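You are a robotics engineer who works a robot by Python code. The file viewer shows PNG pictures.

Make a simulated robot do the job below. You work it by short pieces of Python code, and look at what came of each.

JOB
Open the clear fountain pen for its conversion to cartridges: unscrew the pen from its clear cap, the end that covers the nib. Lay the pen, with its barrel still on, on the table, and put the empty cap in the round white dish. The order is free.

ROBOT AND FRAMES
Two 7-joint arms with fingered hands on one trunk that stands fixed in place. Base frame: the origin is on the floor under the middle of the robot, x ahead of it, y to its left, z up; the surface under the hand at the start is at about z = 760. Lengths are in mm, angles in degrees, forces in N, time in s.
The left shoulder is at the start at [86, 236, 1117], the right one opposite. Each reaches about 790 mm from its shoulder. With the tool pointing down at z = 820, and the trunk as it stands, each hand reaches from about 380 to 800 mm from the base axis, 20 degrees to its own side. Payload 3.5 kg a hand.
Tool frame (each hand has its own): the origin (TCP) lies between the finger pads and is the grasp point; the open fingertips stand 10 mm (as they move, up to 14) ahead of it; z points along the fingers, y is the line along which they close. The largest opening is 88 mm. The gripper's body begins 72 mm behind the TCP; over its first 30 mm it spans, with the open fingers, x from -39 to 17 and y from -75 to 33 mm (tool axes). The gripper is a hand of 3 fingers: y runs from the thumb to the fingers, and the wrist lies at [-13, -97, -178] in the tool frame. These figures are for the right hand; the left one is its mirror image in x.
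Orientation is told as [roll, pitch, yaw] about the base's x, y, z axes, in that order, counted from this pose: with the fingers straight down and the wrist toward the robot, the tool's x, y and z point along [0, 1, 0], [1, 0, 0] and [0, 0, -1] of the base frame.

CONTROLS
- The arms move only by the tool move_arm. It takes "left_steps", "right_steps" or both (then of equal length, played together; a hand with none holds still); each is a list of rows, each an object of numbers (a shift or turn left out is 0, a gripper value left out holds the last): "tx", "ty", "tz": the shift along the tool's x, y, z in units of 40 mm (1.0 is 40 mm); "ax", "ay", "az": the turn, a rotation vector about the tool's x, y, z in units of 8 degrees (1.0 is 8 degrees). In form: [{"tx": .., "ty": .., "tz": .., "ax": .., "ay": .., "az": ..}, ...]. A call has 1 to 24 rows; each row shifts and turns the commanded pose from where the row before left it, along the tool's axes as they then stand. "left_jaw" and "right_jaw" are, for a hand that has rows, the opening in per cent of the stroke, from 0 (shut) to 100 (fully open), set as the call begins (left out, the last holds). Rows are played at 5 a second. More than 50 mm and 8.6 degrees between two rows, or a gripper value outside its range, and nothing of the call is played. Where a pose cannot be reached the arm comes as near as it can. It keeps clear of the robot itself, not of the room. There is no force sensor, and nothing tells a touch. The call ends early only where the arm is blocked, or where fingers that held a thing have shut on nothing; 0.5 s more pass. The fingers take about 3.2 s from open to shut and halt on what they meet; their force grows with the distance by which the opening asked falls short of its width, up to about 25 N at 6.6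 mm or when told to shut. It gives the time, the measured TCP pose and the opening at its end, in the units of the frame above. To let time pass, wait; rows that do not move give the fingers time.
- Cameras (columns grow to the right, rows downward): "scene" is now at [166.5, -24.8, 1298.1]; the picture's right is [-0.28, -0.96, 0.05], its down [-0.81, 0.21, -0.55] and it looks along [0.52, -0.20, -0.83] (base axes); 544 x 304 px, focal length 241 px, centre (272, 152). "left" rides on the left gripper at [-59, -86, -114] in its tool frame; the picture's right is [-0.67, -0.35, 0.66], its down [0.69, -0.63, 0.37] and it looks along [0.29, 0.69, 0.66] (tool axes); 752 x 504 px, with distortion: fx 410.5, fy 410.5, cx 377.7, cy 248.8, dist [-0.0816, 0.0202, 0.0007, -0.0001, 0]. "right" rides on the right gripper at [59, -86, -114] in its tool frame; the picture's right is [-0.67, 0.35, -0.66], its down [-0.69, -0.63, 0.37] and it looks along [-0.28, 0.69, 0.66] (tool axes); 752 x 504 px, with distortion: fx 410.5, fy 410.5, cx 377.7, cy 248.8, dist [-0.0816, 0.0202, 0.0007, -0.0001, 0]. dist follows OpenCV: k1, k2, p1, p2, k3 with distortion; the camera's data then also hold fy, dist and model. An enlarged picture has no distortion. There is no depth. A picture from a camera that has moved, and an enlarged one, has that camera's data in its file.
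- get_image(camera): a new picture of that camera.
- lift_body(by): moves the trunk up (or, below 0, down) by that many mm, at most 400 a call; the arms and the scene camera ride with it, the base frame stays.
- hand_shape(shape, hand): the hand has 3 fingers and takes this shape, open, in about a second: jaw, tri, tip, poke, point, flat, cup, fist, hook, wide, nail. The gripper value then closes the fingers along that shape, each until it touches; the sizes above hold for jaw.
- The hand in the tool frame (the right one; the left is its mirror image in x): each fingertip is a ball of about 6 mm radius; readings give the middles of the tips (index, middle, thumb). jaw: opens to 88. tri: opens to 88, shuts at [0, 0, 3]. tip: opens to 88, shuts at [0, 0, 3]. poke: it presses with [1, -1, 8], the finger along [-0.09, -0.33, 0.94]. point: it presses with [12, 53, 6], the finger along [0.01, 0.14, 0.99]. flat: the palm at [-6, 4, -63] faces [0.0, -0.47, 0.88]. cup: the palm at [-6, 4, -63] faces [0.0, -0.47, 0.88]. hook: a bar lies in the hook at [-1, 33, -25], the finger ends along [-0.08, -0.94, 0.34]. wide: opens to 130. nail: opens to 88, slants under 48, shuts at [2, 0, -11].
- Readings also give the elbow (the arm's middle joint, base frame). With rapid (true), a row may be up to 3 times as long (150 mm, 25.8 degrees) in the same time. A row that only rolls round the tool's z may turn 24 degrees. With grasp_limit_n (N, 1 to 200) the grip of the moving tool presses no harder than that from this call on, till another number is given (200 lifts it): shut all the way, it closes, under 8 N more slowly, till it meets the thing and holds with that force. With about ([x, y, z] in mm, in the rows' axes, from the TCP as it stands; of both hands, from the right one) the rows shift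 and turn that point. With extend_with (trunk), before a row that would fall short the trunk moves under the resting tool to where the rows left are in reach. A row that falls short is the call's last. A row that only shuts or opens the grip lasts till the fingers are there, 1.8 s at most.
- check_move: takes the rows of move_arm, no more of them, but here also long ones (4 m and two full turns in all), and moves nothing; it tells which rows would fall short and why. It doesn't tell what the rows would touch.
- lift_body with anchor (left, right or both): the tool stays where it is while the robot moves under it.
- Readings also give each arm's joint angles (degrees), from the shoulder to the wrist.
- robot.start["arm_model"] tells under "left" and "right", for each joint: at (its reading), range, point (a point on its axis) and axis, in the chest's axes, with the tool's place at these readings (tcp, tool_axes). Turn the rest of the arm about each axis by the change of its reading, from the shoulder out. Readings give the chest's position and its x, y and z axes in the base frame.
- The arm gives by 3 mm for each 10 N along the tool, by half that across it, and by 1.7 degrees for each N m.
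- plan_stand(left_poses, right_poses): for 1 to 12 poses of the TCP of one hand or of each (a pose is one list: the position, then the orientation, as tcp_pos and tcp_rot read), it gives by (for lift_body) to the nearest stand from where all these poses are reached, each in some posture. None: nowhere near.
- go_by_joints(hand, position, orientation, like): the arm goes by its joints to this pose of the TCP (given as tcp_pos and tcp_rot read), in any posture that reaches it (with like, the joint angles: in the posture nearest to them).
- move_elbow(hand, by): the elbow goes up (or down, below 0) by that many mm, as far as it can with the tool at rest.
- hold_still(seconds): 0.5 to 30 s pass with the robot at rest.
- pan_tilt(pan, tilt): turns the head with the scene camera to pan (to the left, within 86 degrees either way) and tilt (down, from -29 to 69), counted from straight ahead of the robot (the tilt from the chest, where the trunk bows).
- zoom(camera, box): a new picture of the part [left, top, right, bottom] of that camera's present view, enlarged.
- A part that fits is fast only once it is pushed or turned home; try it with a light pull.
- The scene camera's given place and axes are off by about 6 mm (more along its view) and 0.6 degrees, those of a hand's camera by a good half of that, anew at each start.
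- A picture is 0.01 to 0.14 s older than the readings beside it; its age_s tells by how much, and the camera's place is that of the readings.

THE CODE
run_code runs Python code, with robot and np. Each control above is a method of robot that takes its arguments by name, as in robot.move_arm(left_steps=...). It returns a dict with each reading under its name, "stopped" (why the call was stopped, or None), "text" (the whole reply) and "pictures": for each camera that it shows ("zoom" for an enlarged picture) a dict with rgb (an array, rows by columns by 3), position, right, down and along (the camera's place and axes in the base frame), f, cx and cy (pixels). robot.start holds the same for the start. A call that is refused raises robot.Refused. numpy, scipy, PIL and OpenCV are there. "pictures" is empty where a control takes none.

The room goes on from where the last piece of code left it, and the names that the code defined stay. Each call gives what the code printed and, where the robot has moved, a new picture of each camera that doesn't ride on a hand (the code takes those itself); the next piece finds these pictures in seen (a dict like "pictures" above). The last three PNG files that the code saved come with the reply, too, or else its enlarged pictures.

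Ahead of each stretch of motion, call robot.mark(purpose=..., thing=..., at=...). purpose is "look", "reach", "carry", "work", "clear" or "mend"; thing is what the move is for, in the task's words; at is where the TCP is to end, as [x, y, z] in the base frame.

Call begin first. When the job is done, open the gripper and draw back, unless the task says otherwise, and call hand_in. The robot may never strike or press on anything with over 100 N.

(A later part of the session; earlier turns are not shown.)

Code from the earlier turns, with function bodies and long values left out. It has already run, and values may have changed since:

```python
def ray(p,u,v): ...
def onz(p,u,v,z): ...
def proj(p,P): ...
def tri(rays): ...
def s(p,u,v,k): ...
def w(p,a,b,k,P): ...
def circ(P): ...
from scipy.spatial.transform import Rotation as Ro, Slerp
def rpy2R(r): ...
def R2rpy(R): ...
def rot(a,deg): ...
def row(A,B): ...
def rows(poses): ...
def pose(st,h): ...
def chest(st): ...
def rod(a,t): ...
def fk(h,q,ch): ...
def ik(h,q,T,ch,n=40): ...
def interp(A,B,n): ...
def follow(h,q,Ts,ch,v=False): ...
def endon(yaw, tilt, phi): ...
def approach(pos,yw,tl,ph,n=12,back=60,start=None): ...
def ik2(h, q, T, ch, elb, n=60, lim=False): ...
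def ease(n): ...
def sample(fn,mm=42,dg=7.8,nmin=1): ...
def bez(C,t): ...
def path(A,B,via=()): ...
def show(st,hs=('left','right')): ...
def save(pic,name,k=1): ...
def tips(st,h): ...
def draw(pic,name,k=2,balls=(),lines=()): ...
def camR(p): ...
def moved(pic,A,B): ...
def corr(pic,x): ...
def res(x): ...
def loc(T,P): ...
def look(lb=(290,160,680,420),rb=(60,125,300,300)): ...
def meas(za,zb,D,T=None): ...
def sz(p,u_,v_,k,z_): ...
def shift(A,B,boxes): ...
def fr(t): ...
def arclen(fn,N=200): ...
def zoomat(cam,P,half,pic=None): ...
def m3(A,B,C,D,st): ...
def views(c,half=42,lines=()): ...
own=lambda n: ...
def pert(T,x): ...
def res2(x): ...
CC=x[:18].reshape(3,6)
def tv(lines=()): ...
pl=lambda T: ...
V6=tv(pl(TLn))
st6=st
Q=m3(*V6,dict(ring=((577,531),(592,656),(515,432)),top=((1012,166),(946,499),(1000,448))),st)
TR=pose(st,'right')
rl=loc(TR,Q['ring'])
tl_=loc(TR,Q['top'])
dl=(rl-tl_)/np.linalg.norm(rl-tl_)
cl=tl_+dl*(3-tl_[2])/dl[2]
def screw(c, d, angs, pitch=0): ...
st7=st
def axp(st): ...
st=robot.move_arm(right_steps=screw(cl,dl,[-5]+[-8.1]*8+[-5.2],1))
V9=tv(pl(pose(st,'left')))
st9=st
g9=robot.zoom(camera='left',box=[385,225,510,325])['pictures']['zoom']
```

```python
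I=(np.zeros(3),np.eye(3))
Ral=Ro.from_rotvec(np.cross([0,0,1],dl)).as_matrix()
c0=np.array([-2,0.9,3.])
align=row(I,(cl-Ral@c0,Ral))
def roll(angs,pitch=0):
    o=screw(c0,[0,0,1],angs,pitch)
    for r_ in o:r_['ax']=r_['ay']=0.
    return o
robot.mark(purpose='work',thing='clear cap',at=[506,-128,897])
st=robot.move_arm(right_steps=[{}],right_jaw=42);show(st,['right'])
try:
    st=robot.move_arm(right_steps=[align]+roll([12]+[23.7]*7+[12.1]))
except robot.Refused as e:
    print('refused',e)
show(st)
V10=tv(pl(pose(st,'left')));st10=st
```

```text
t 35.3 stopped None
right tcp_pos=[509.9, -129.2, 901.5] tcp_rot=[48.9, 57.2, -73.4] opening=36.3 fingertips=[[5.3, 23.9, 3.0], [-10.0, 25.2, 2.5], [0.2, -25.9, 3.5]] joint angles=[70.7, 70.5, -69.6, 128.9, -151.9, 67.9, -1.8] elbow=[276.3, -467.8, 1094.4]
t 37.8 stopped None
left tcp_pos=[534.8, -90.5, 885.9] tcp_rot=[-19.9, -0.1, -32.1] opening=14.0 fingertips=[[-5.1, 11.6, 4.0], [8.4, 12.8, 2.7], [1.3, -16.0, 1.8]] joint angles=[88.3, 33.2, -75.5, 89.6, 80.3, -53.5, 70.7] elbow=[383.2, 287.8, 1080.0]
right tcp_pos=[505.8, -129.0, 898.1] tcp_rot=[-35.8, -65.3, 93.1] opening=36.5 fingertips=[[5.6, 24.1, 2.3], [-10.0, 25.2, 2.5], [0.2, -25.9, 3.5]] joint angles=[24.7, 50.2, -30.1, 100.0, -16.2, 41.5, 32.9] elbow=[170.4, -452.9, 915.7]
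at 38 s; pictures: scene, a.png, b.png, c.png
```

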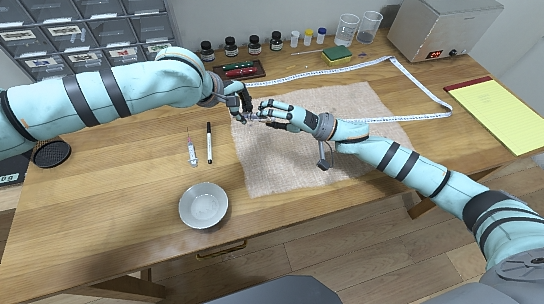

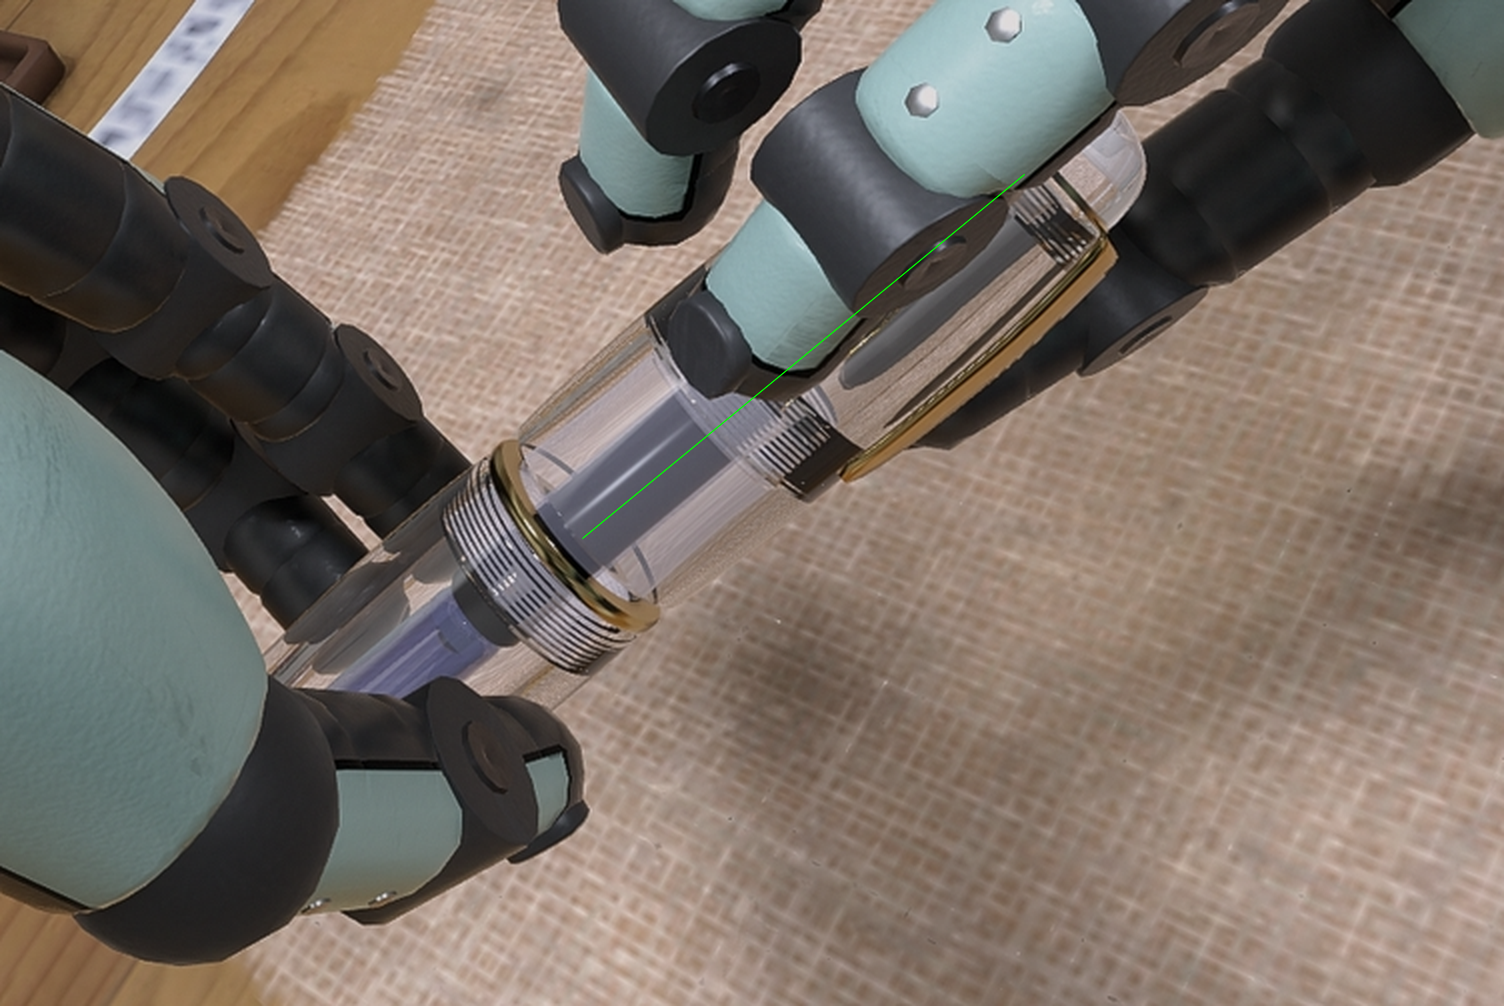

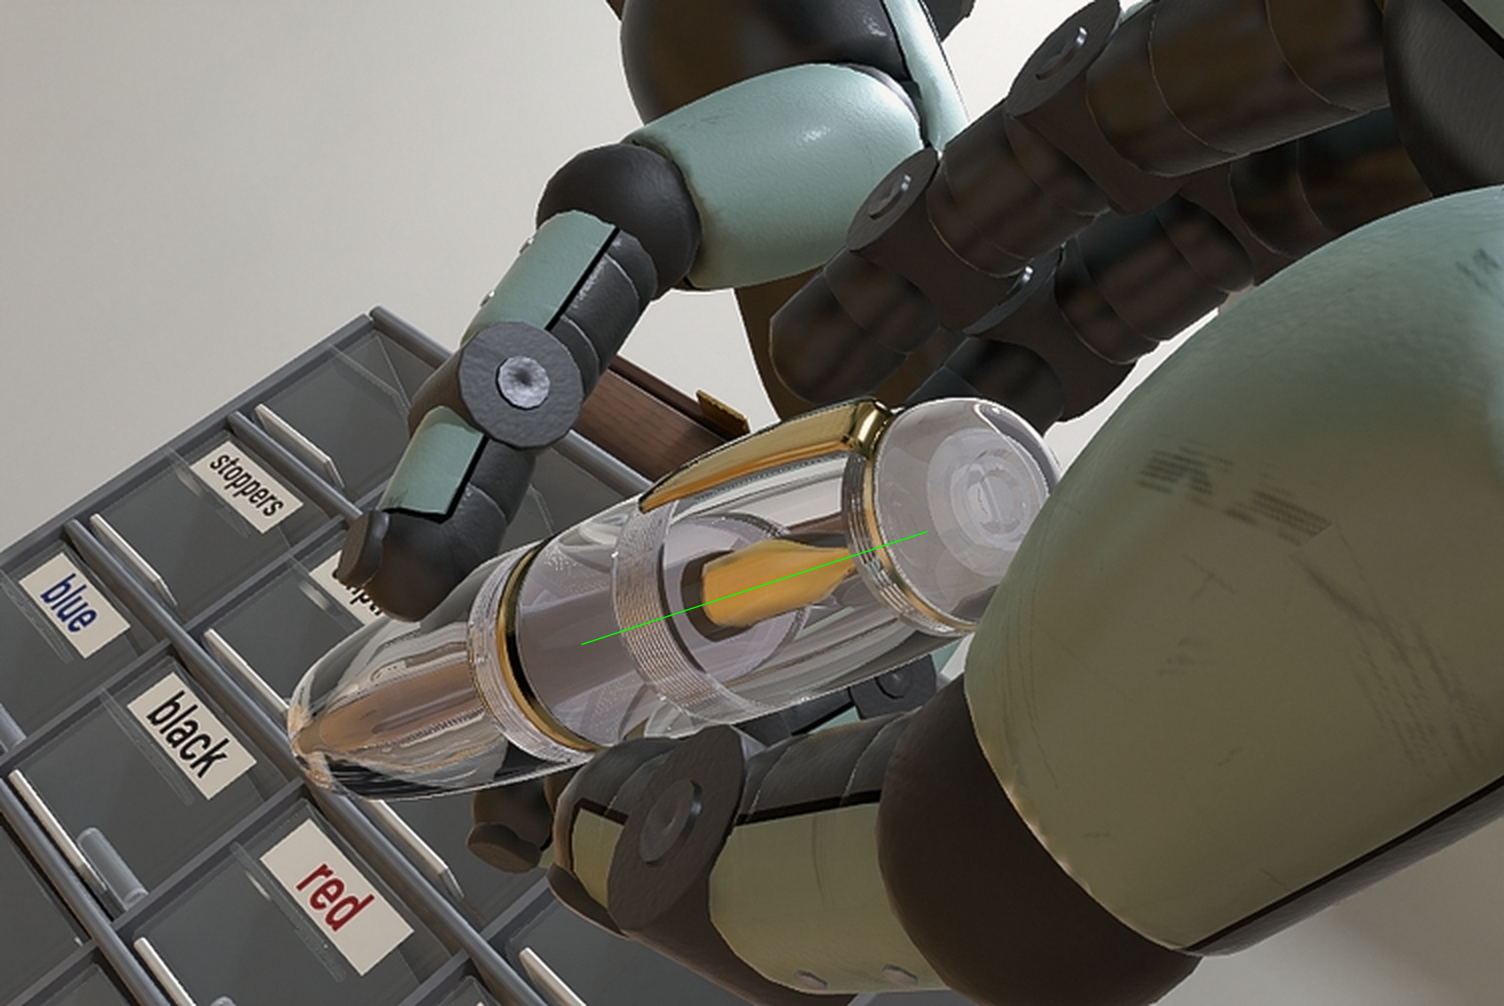

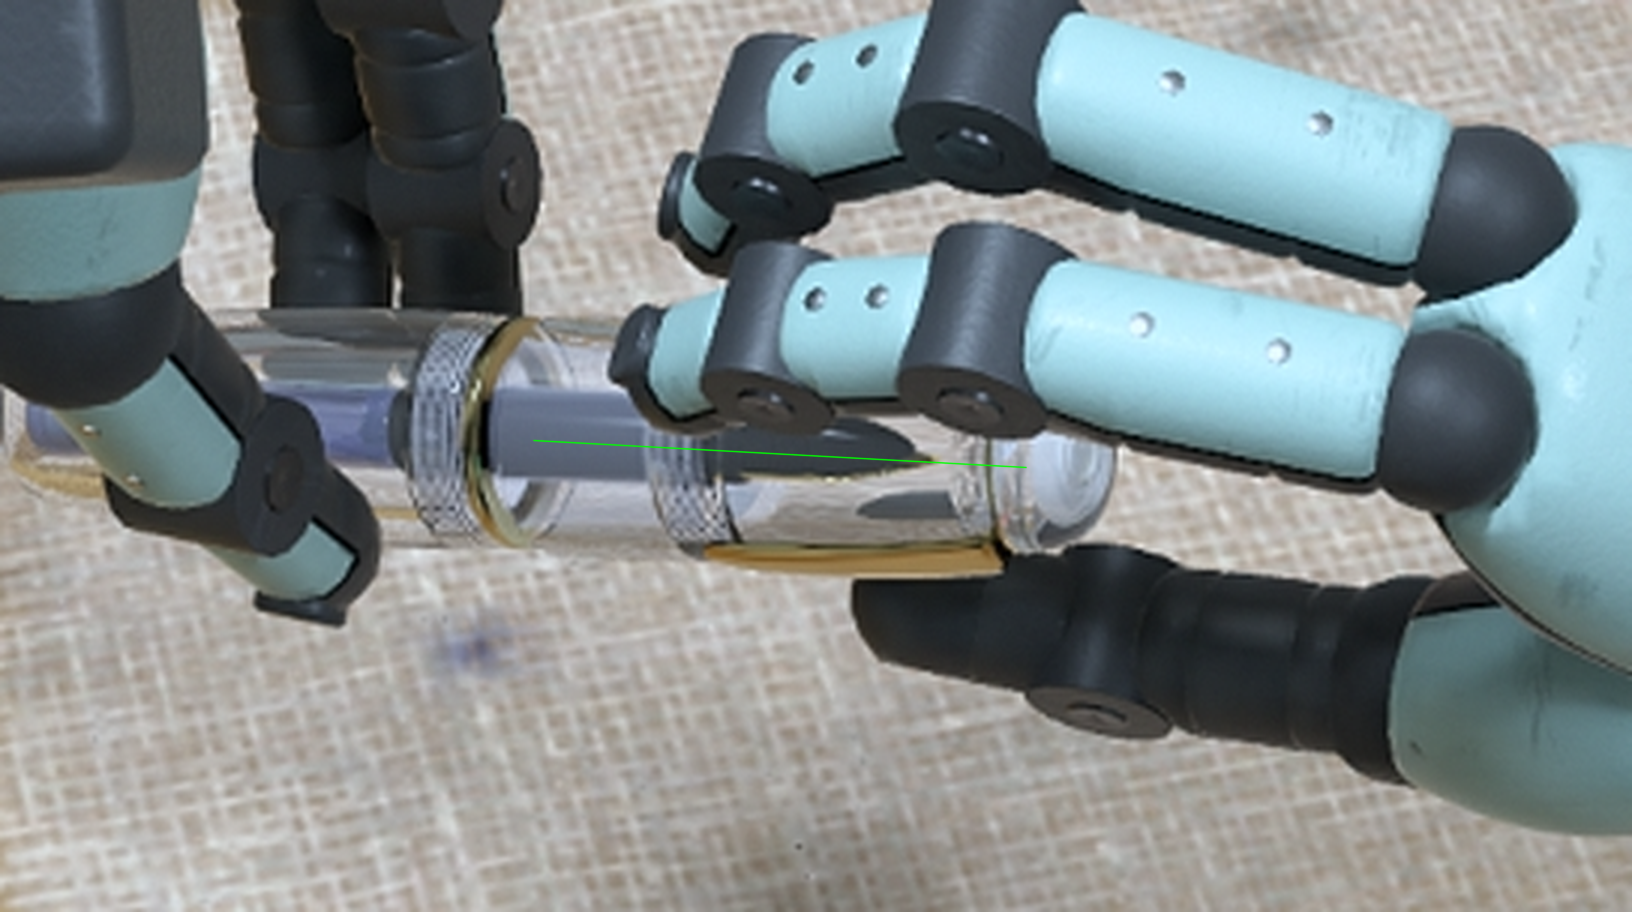

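```python
cl,dl=c0,np.array([0,0,1.])
stroke=lambda tot,pitch=2.8:roll(-tot*np.diff(np.r_[0,ease(17)]),pitch)
print(robot.check_move(right_steps=stroke(192))['text'])
st=robot.move_arm(right_steps=[dict(ty=-.8/40),{},{},{},{},{}],right_jaw=0,grasp_limit_n=12);show(st);print(axp(st))
assert 13<st['right_opening']<20
st=robot.move_arm(right_steps=stroke(190));show(st);print(axp(st))
V11=tv(pl(pose(st,'left')));st11=st
g11=robot.zoom(camera='left',box=[385,225,510,325])['pictures']['zoom'];save(g11,'b.png',2)
```

```text
every row is in reach
right fingertips at the last pose, as now bent (base frame): [[519.0, -143.0, 882.0], [507.0, -137.0, 875.0], [505.0, -116.0, 921.0]]
t 40.3 stopped None
left tcp_pos=[534.6, -90.5, 886.0] tcp_rot=[-19.9, -0.1, -32.1] opening=14.6 fingertips=[[-5.1, 11.6, 4.0], [8.4, 12.8, 2.7], [0.5, -15.7, 1.9]] joint angles=[88.3, 33.2, -75.5, 89.7, 80.3, -53.5, 70.7] elbow=[383.2, 287.8, 1080.0]
right tcp_pos=[506.3, -128.8, 898.6] tcp_rot=[-36.4, -65.2, 93.5] opening=15.7 fingertips=[[4.5, 13.8, 2.7], [-9.0, 11.9, 2.8], [0.1, -15.0, 2.2]] joint angles=[24.9, 50.1, -30.1, 99.9, -16.3, 41.6, 32.8] elbow=[172.0, -450.3, 917.4]
(array([-46.04,  -1.71,   2.94]), array([ 1.  ,  0.06, -0.  ]))
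t 44.1 stopped None
left tcp_pos=[534.8, -90.5, 886.0] tcp_rot=[-19.9, -0.1, -32.1] opening=14.7 fingertips=[[-4.6, 12.8, 4.3], [10.6, 12.6, 3.2], [-0.3, -14.7, 1.5]] joint angles=[88.3, 33.2, -75.5, 89.7, 80.2, -53.5, 70.8] elbow=[383.2, 287.8, 1080.0]
right tcp_pos=[508.2, -130.6, 901.8] tcp_rot=[50.1, 58.3, -70.7] opening=14.8 fingertips=[[4.5, 13.8, 2.7], [-9.0, 11.9, 2.8], [0.6, -14.0, 2.0]] joint angles=[69.9, 72.0, -69.7, 129.0, -150.2, 63.8, -2.1] elbow=[272.4, -472.7, 1096.3]
(array([-47.54,  -2.5 ,   3.15]), array([ 1.  ,  0.05, -0.  ]))
at 44 s; pictures: scene, a.png, c.png, b.png
```

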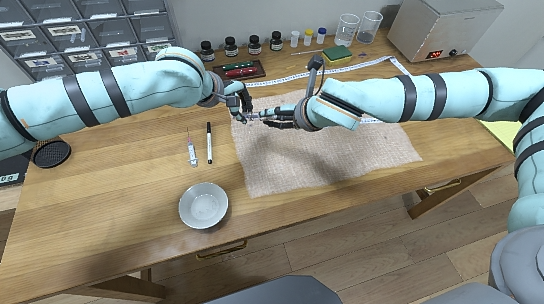

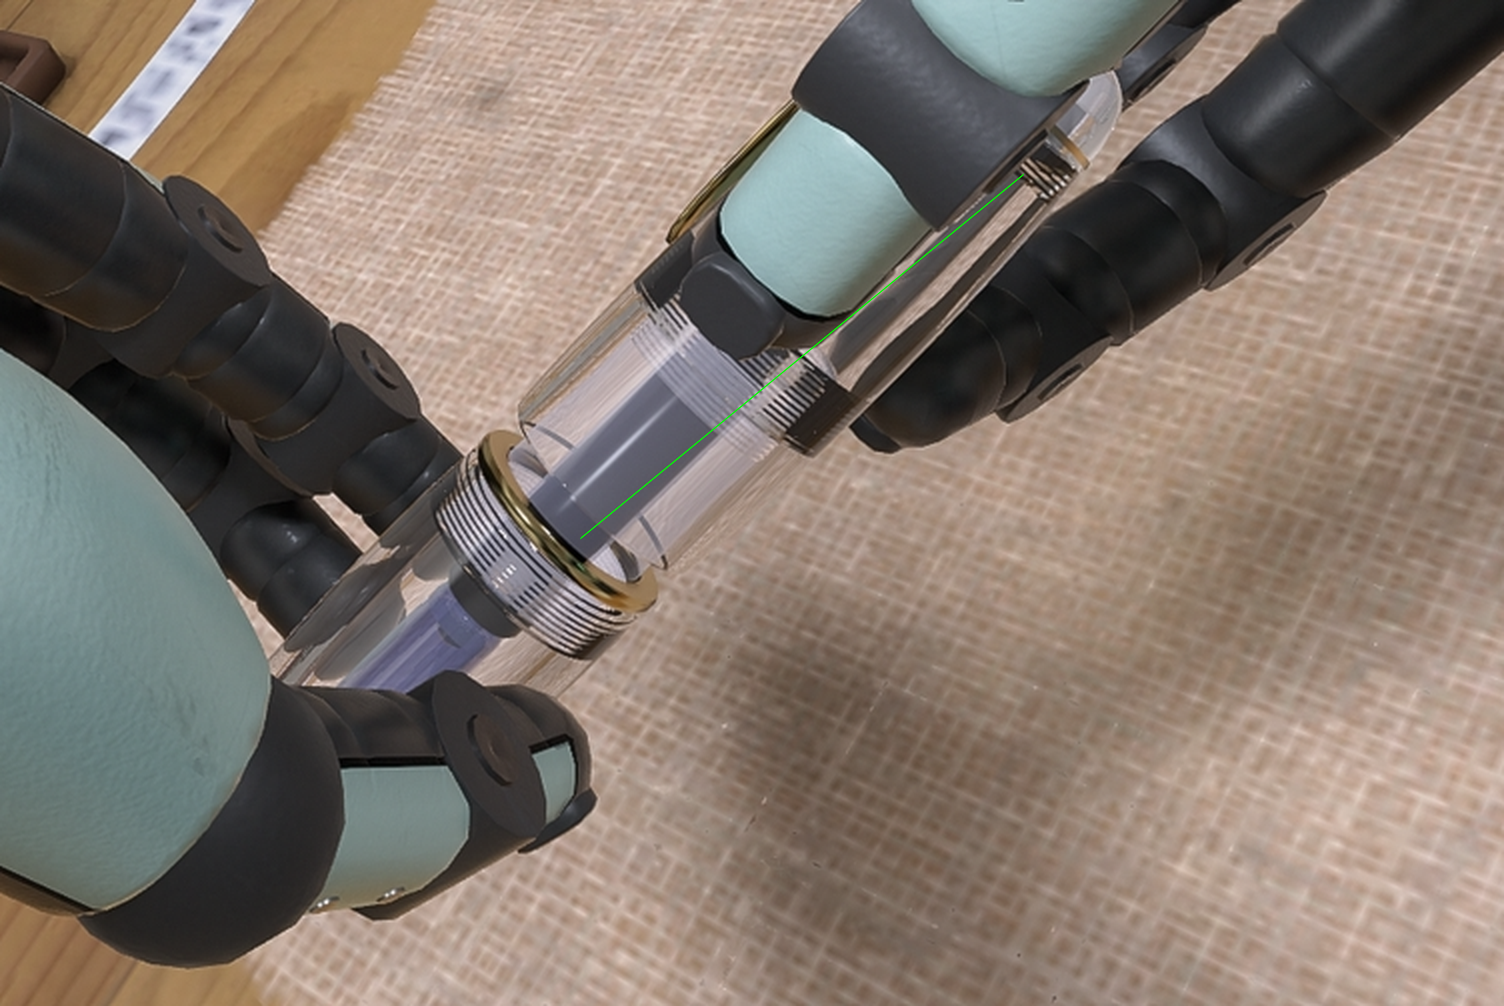

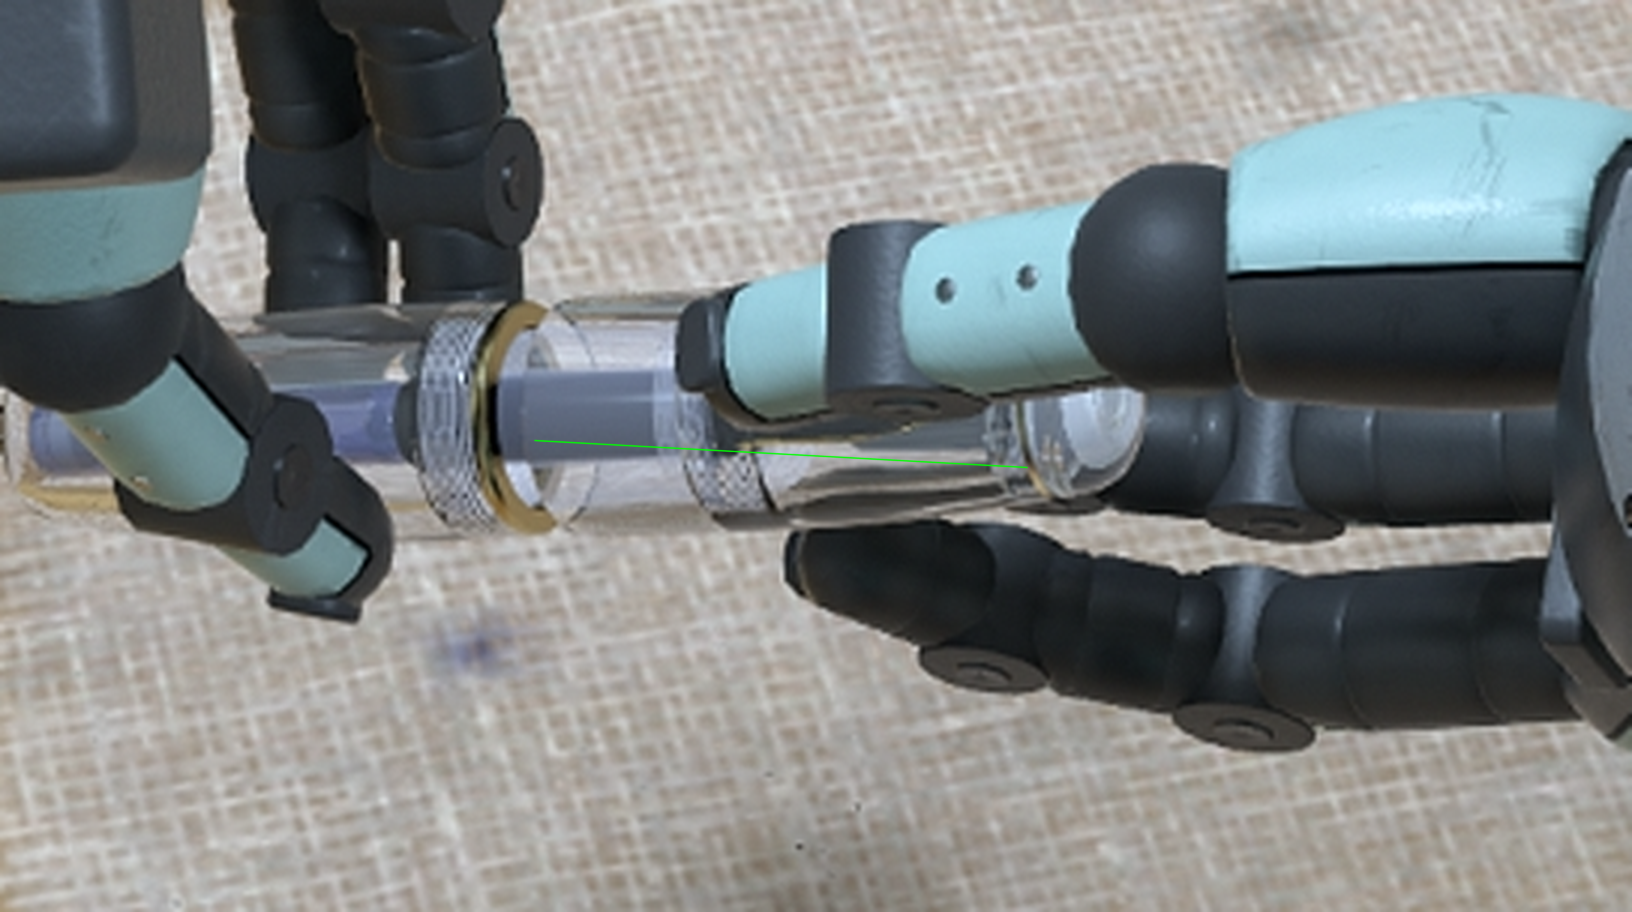

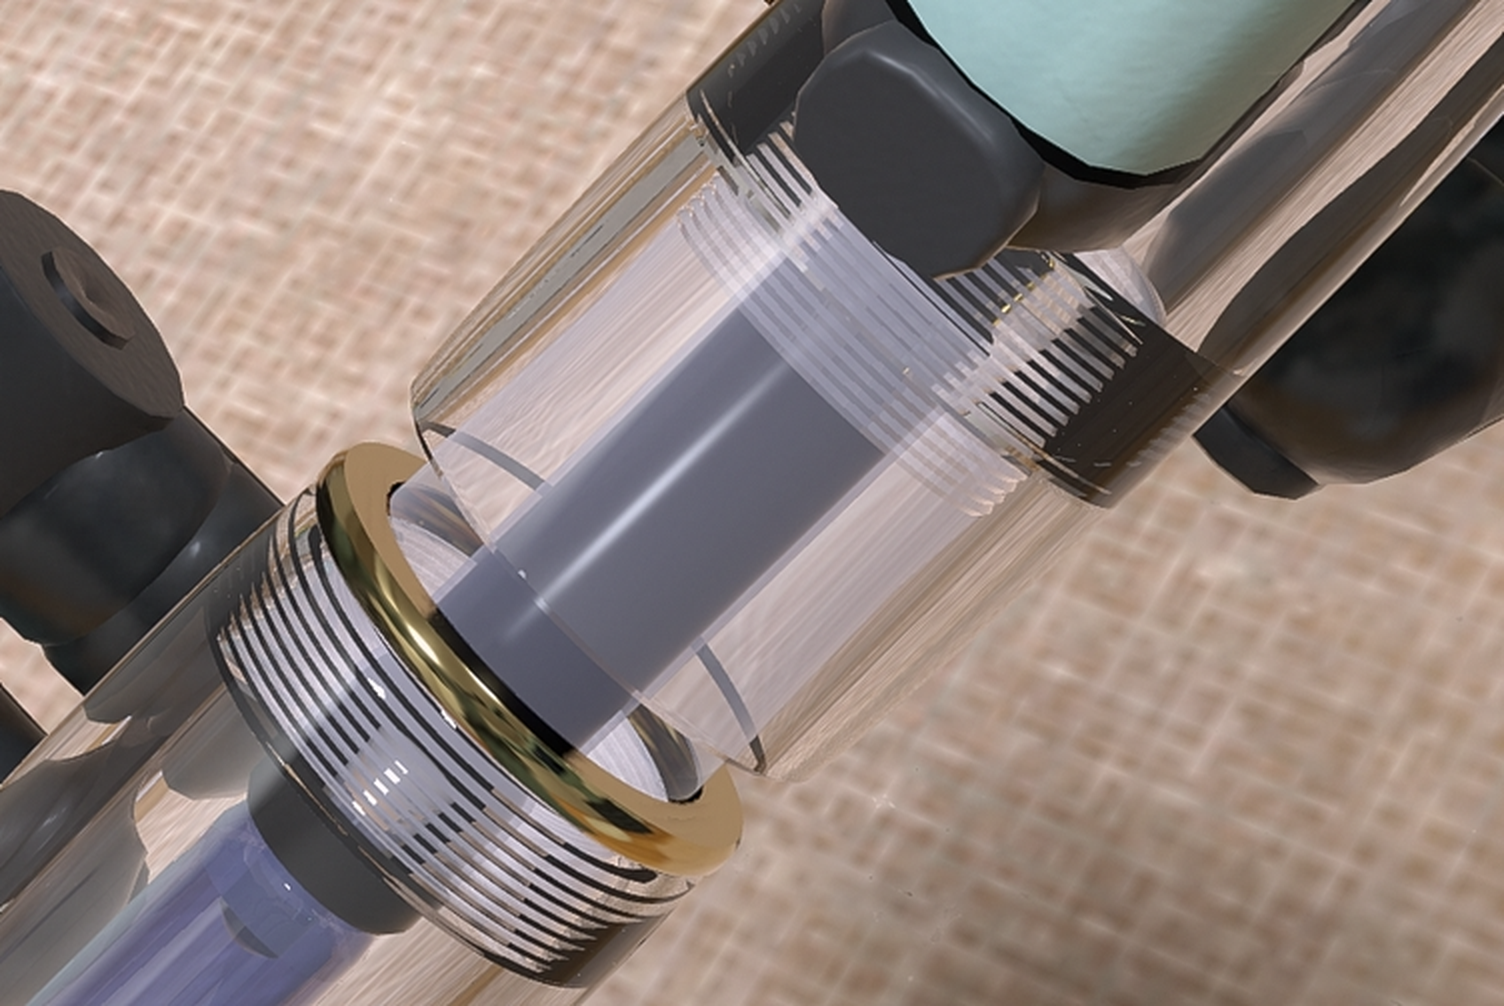

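```python
draw(corr(V11[1],CC[2]),'a.png',2,(),pl(pose(st,'left')));draw(corr(V9[1],CC[2]),'b.png',2,(),pl(pose(st9,'left')))
```

```text
at 44 s; pictures: a.png, b.png
```

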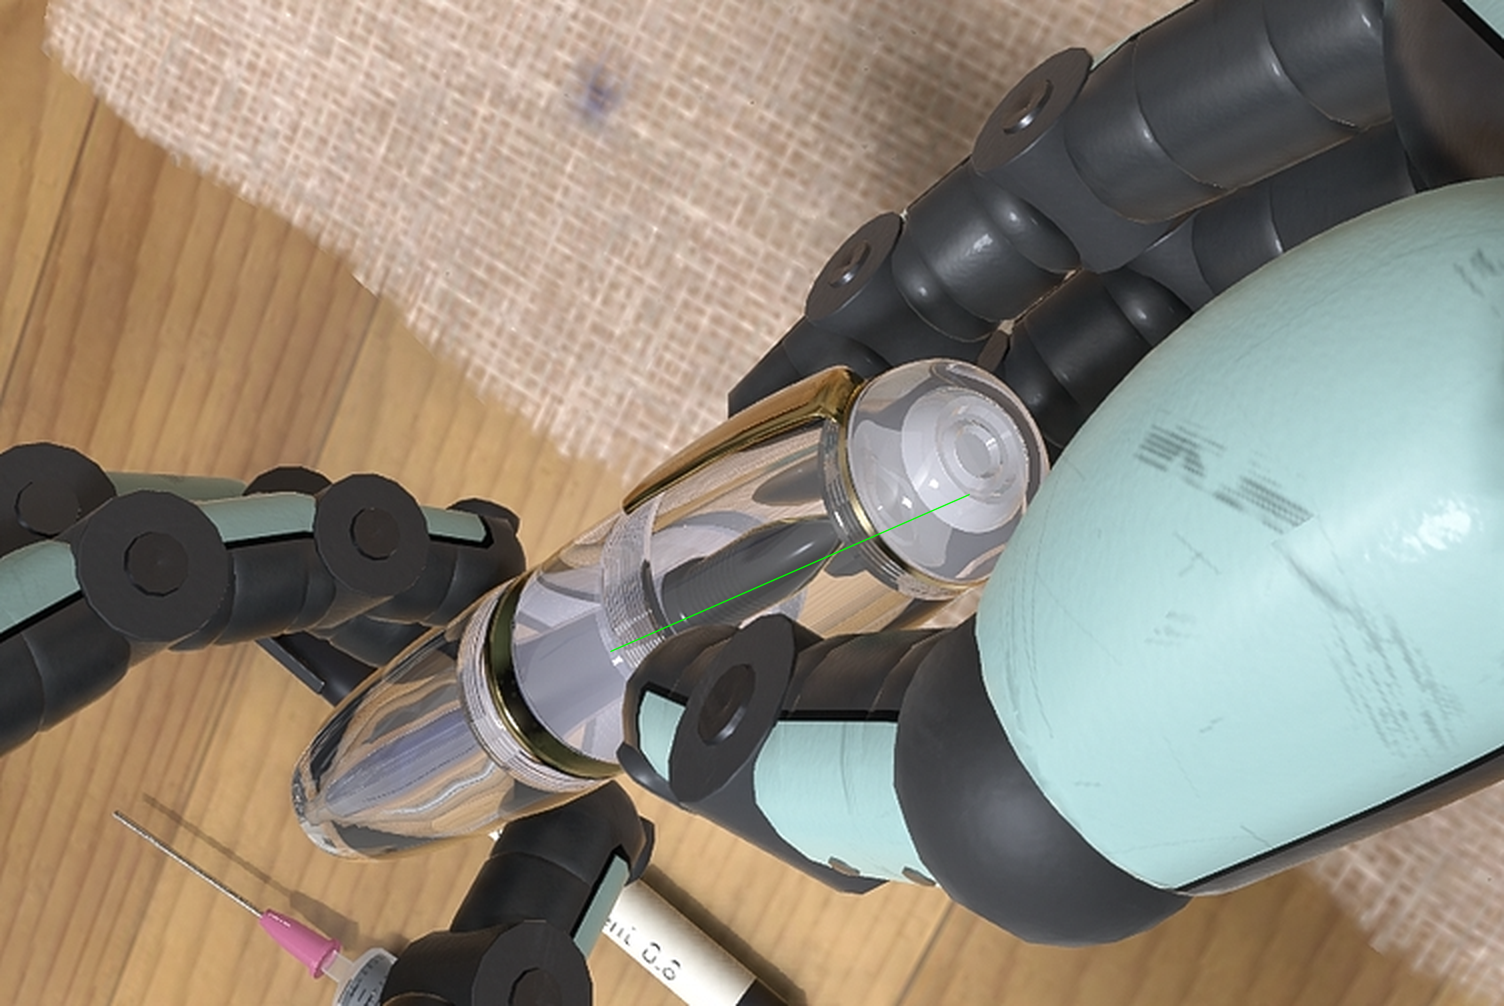

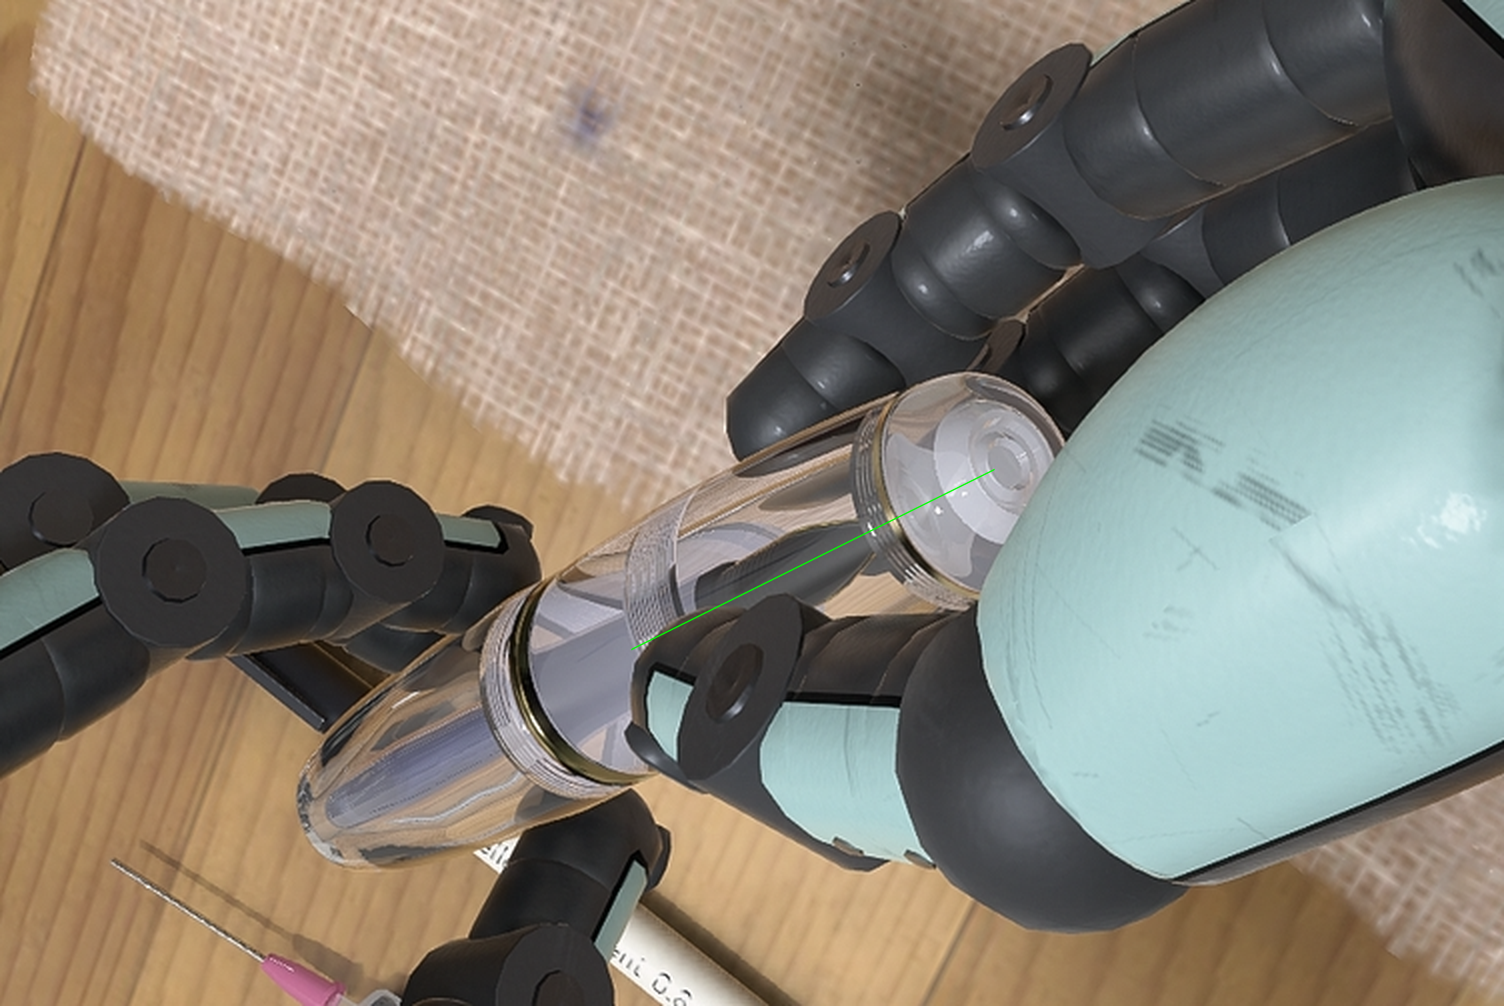

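```python
Q=m3(*V11,dict(ring=((570,522),(578,677),(527,417)),top=((1010,88),(922,478),(1058,403))),st)
st=robot.move_arm(right_steps=[dict(tx=-1/40,tz=-1/40),dict(tx=-1/40,tz=-1/40)]);show(st);print(axp(st))
V12=tv(pl(pose(st,'left')));st12=st
g12=robot.zoom(camera='left',box=[385,225,510,325])['pictures']['zoom'];save(g12,'a.png',2)
```

```text
ring [ 523.5  -104.6   892.28] [0.5 0.9 0.5] L [-19.02  -2.07   0.2 ] R [-1.78 -2.14 31.51]
top [ 499.94 -146.16  909.01] [0.4 1.1 0.8] L [-69.58   0.08   0.72] R [  2.41   0.15 -18.88]
50.61323232602992 yaw -29.551365821567092 tilt 19.294485284340304 inR [-0.08 -0.05  1.  ] inL [ 1.   -0.04 -0.01]
t 44.7 stopped None
left tcp_pos=[534.4, -90.9, 886.1] tcp_rot=[-20.0, -0.1, -31.9] opening=14.7 fingertips=[[-4.6, 12.8, 4.3], [10.6, 12.6, 3.2], [-0.3, -14.7, 1.5]] joint angles=[88.3, 33.2, -75.4, 89.8, 80.3, -53.5, 70.8] elbow=[383.2, 287.8, 1080.0]
right tcp_pos=[506.0, -132.4, 901.8] tcp_rot=[50.1, 58.4, -70.8] opening=15.1 fingertips=[[4.5, 13.8, 2.7], [-9.0, 11.9, 2.8], [0.6, -14.0, 2.0]] joint angles=[69.7, 72.3, -69.6, 129.3, -150.3, 63.7, -1.9] elbow=[269.2, -475.2, 1094.2]
(array([-49.49,  -3.44,   4.05]), array([ 1.  ,  0.06, -0.01]))
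at 45 s; pictures: scene, b.png, c.png, a.png
```

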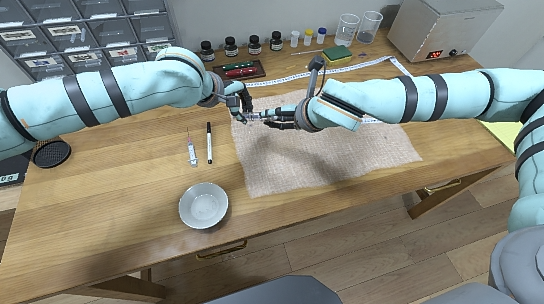

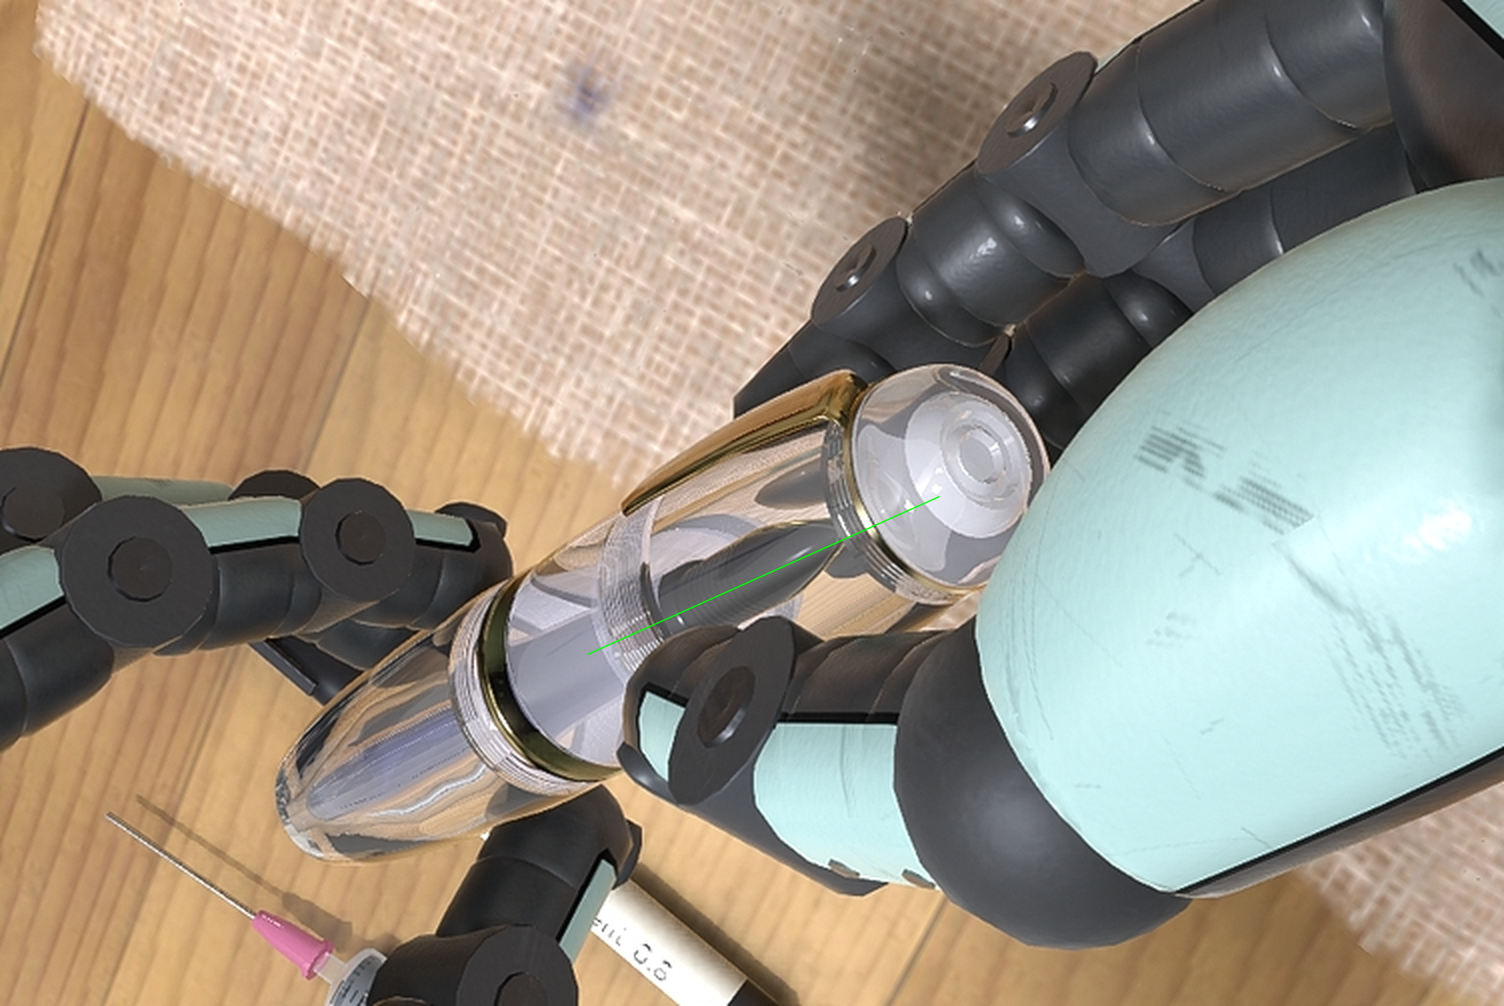

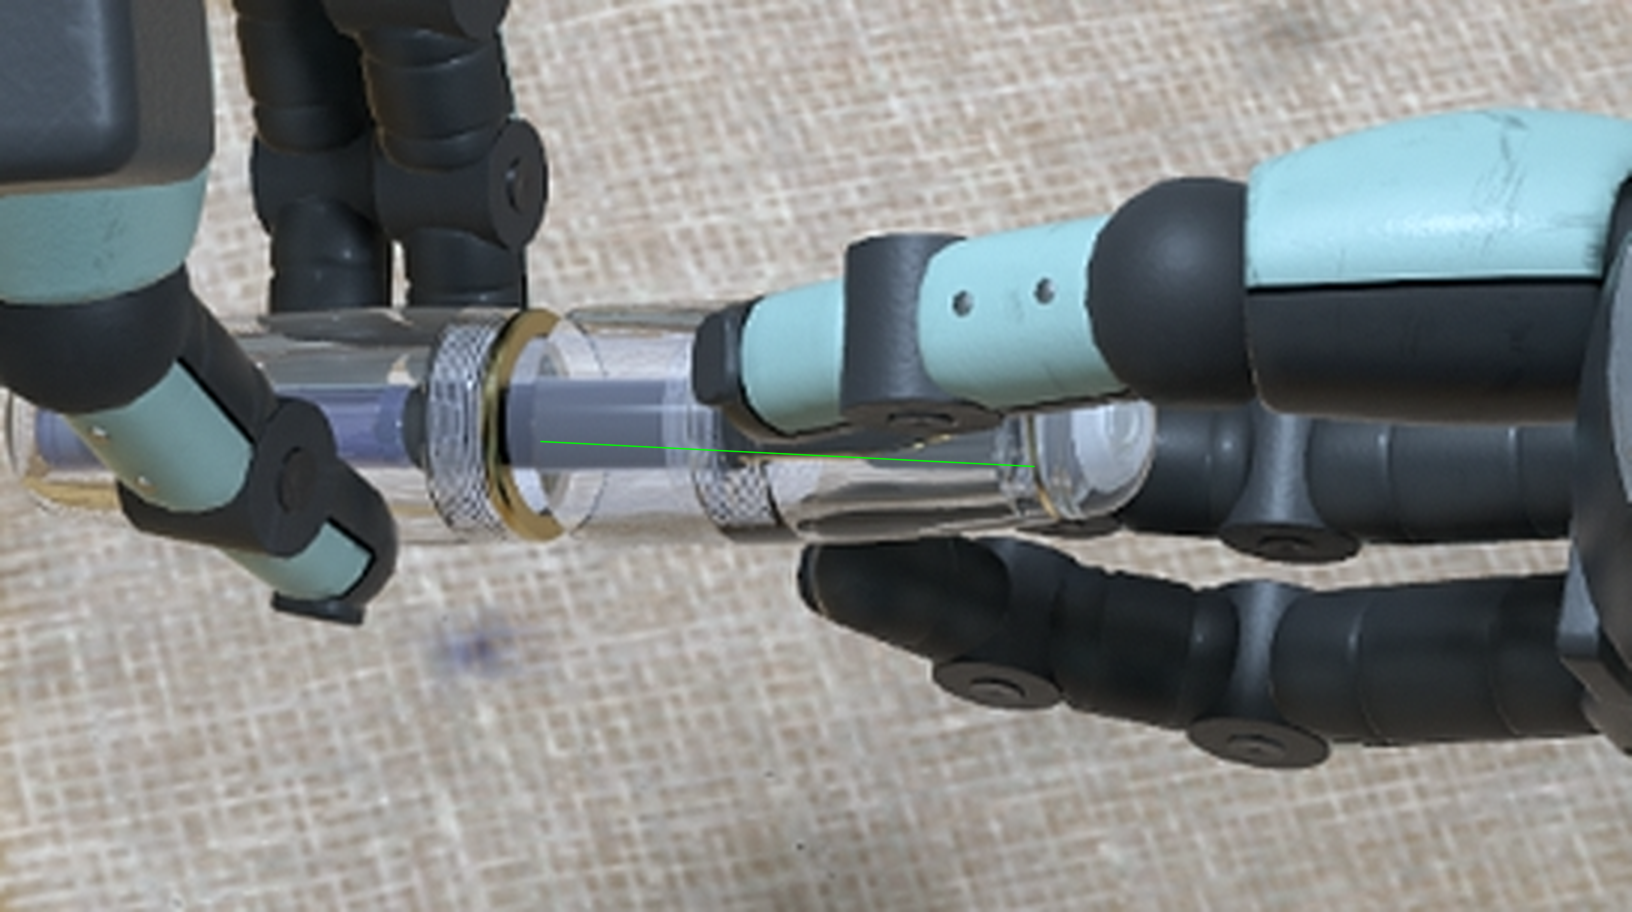

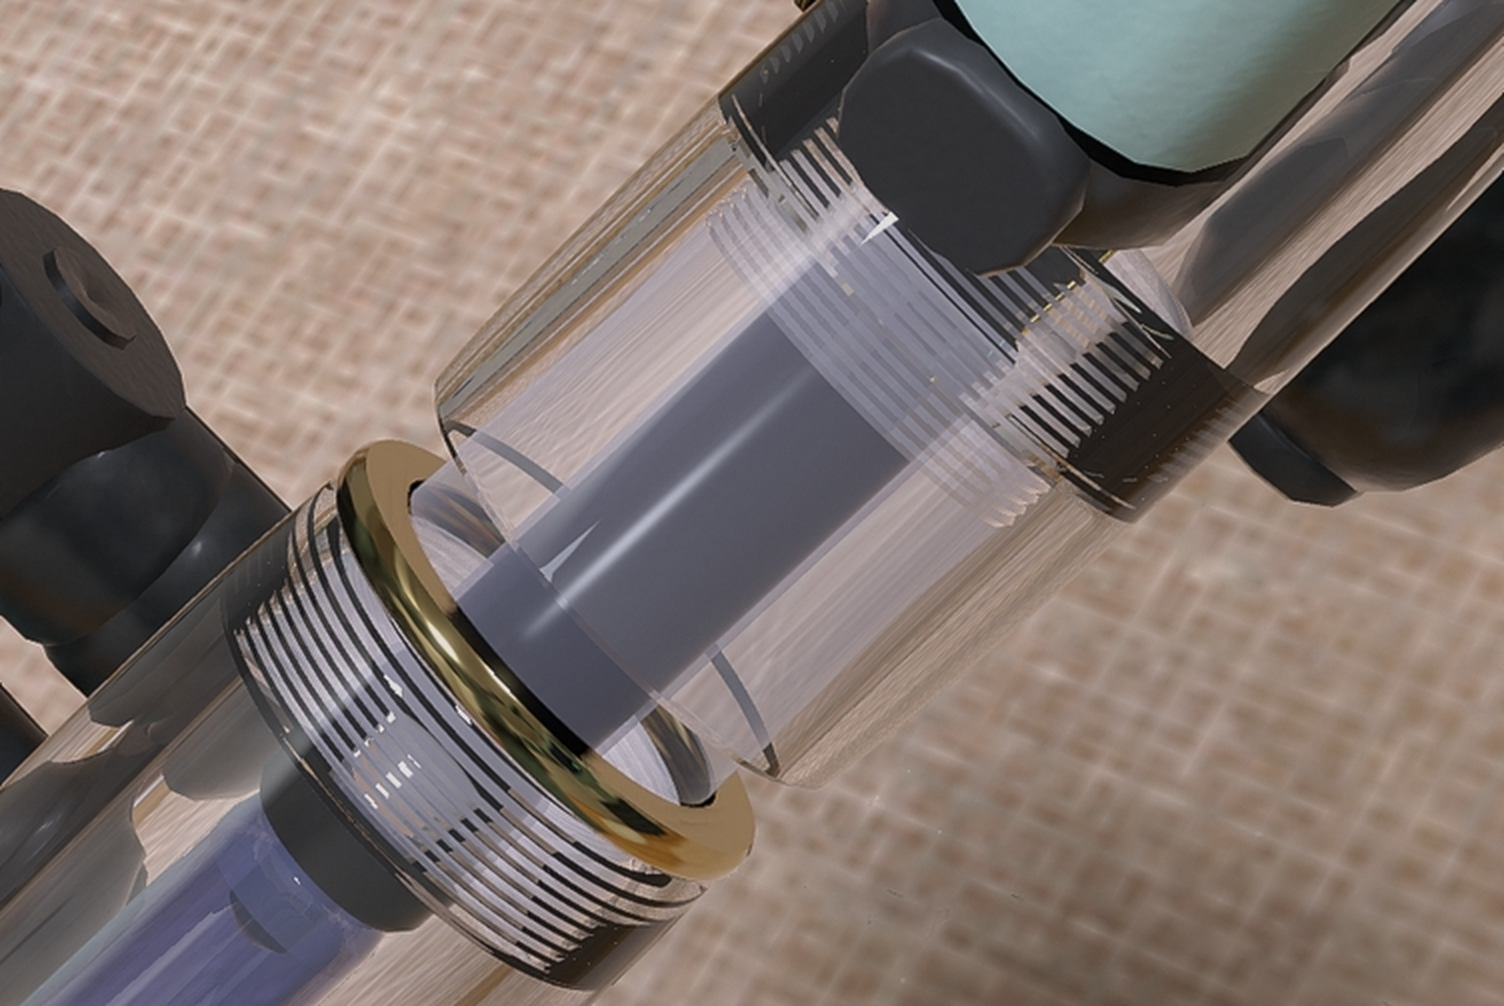

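```python
st=robot.move_arm(right_steps=[dict(tz=2.5/40),{},{},{},{}]+roll([12]+[22.6]*7+[12]),right_jaw=42);show(st);print(axp(st))
V13=tv(pl(pose(st,'left')));st13=st
```

```text
t 47.8 stopped None
left tcp_pos=[534.6, -90.4, 886.1] tcp_rot=[-19.9, -0.1, -32.1] opening=14.7 fingertips=[[-4.7, 11.8, 3.5], [9.2, 12.7, 3.3], [1.6, -16.2, 1.3]] joint angles=[88.3, 33.2, -75.4, 89.7, 80.3, -53.5, 70.7] elbow=[383.2, 287.8, 1080.0]
right tcp_pos=[503.5, -129.1, 897.5] tcp_rot=[-47.6, -59.9, 106.0] opening=34.2 fingertips=[[5.0, 24.4, 4.1], [-9.7, 23.6, 3.5], [-0.2, -25.4, 3.3]] joint angles=[27.1, 52.1, -32.1, 98.6, -18.9, 45.9, 27.7] elbow=[179.8, -457.6, 924.3]
(array([-47.35,  -4.07,   4.47]), array([ 1.  ,  0.06, -0.  ]))
at 48 s; pictures: scene, a.png, b.png, c.png
```

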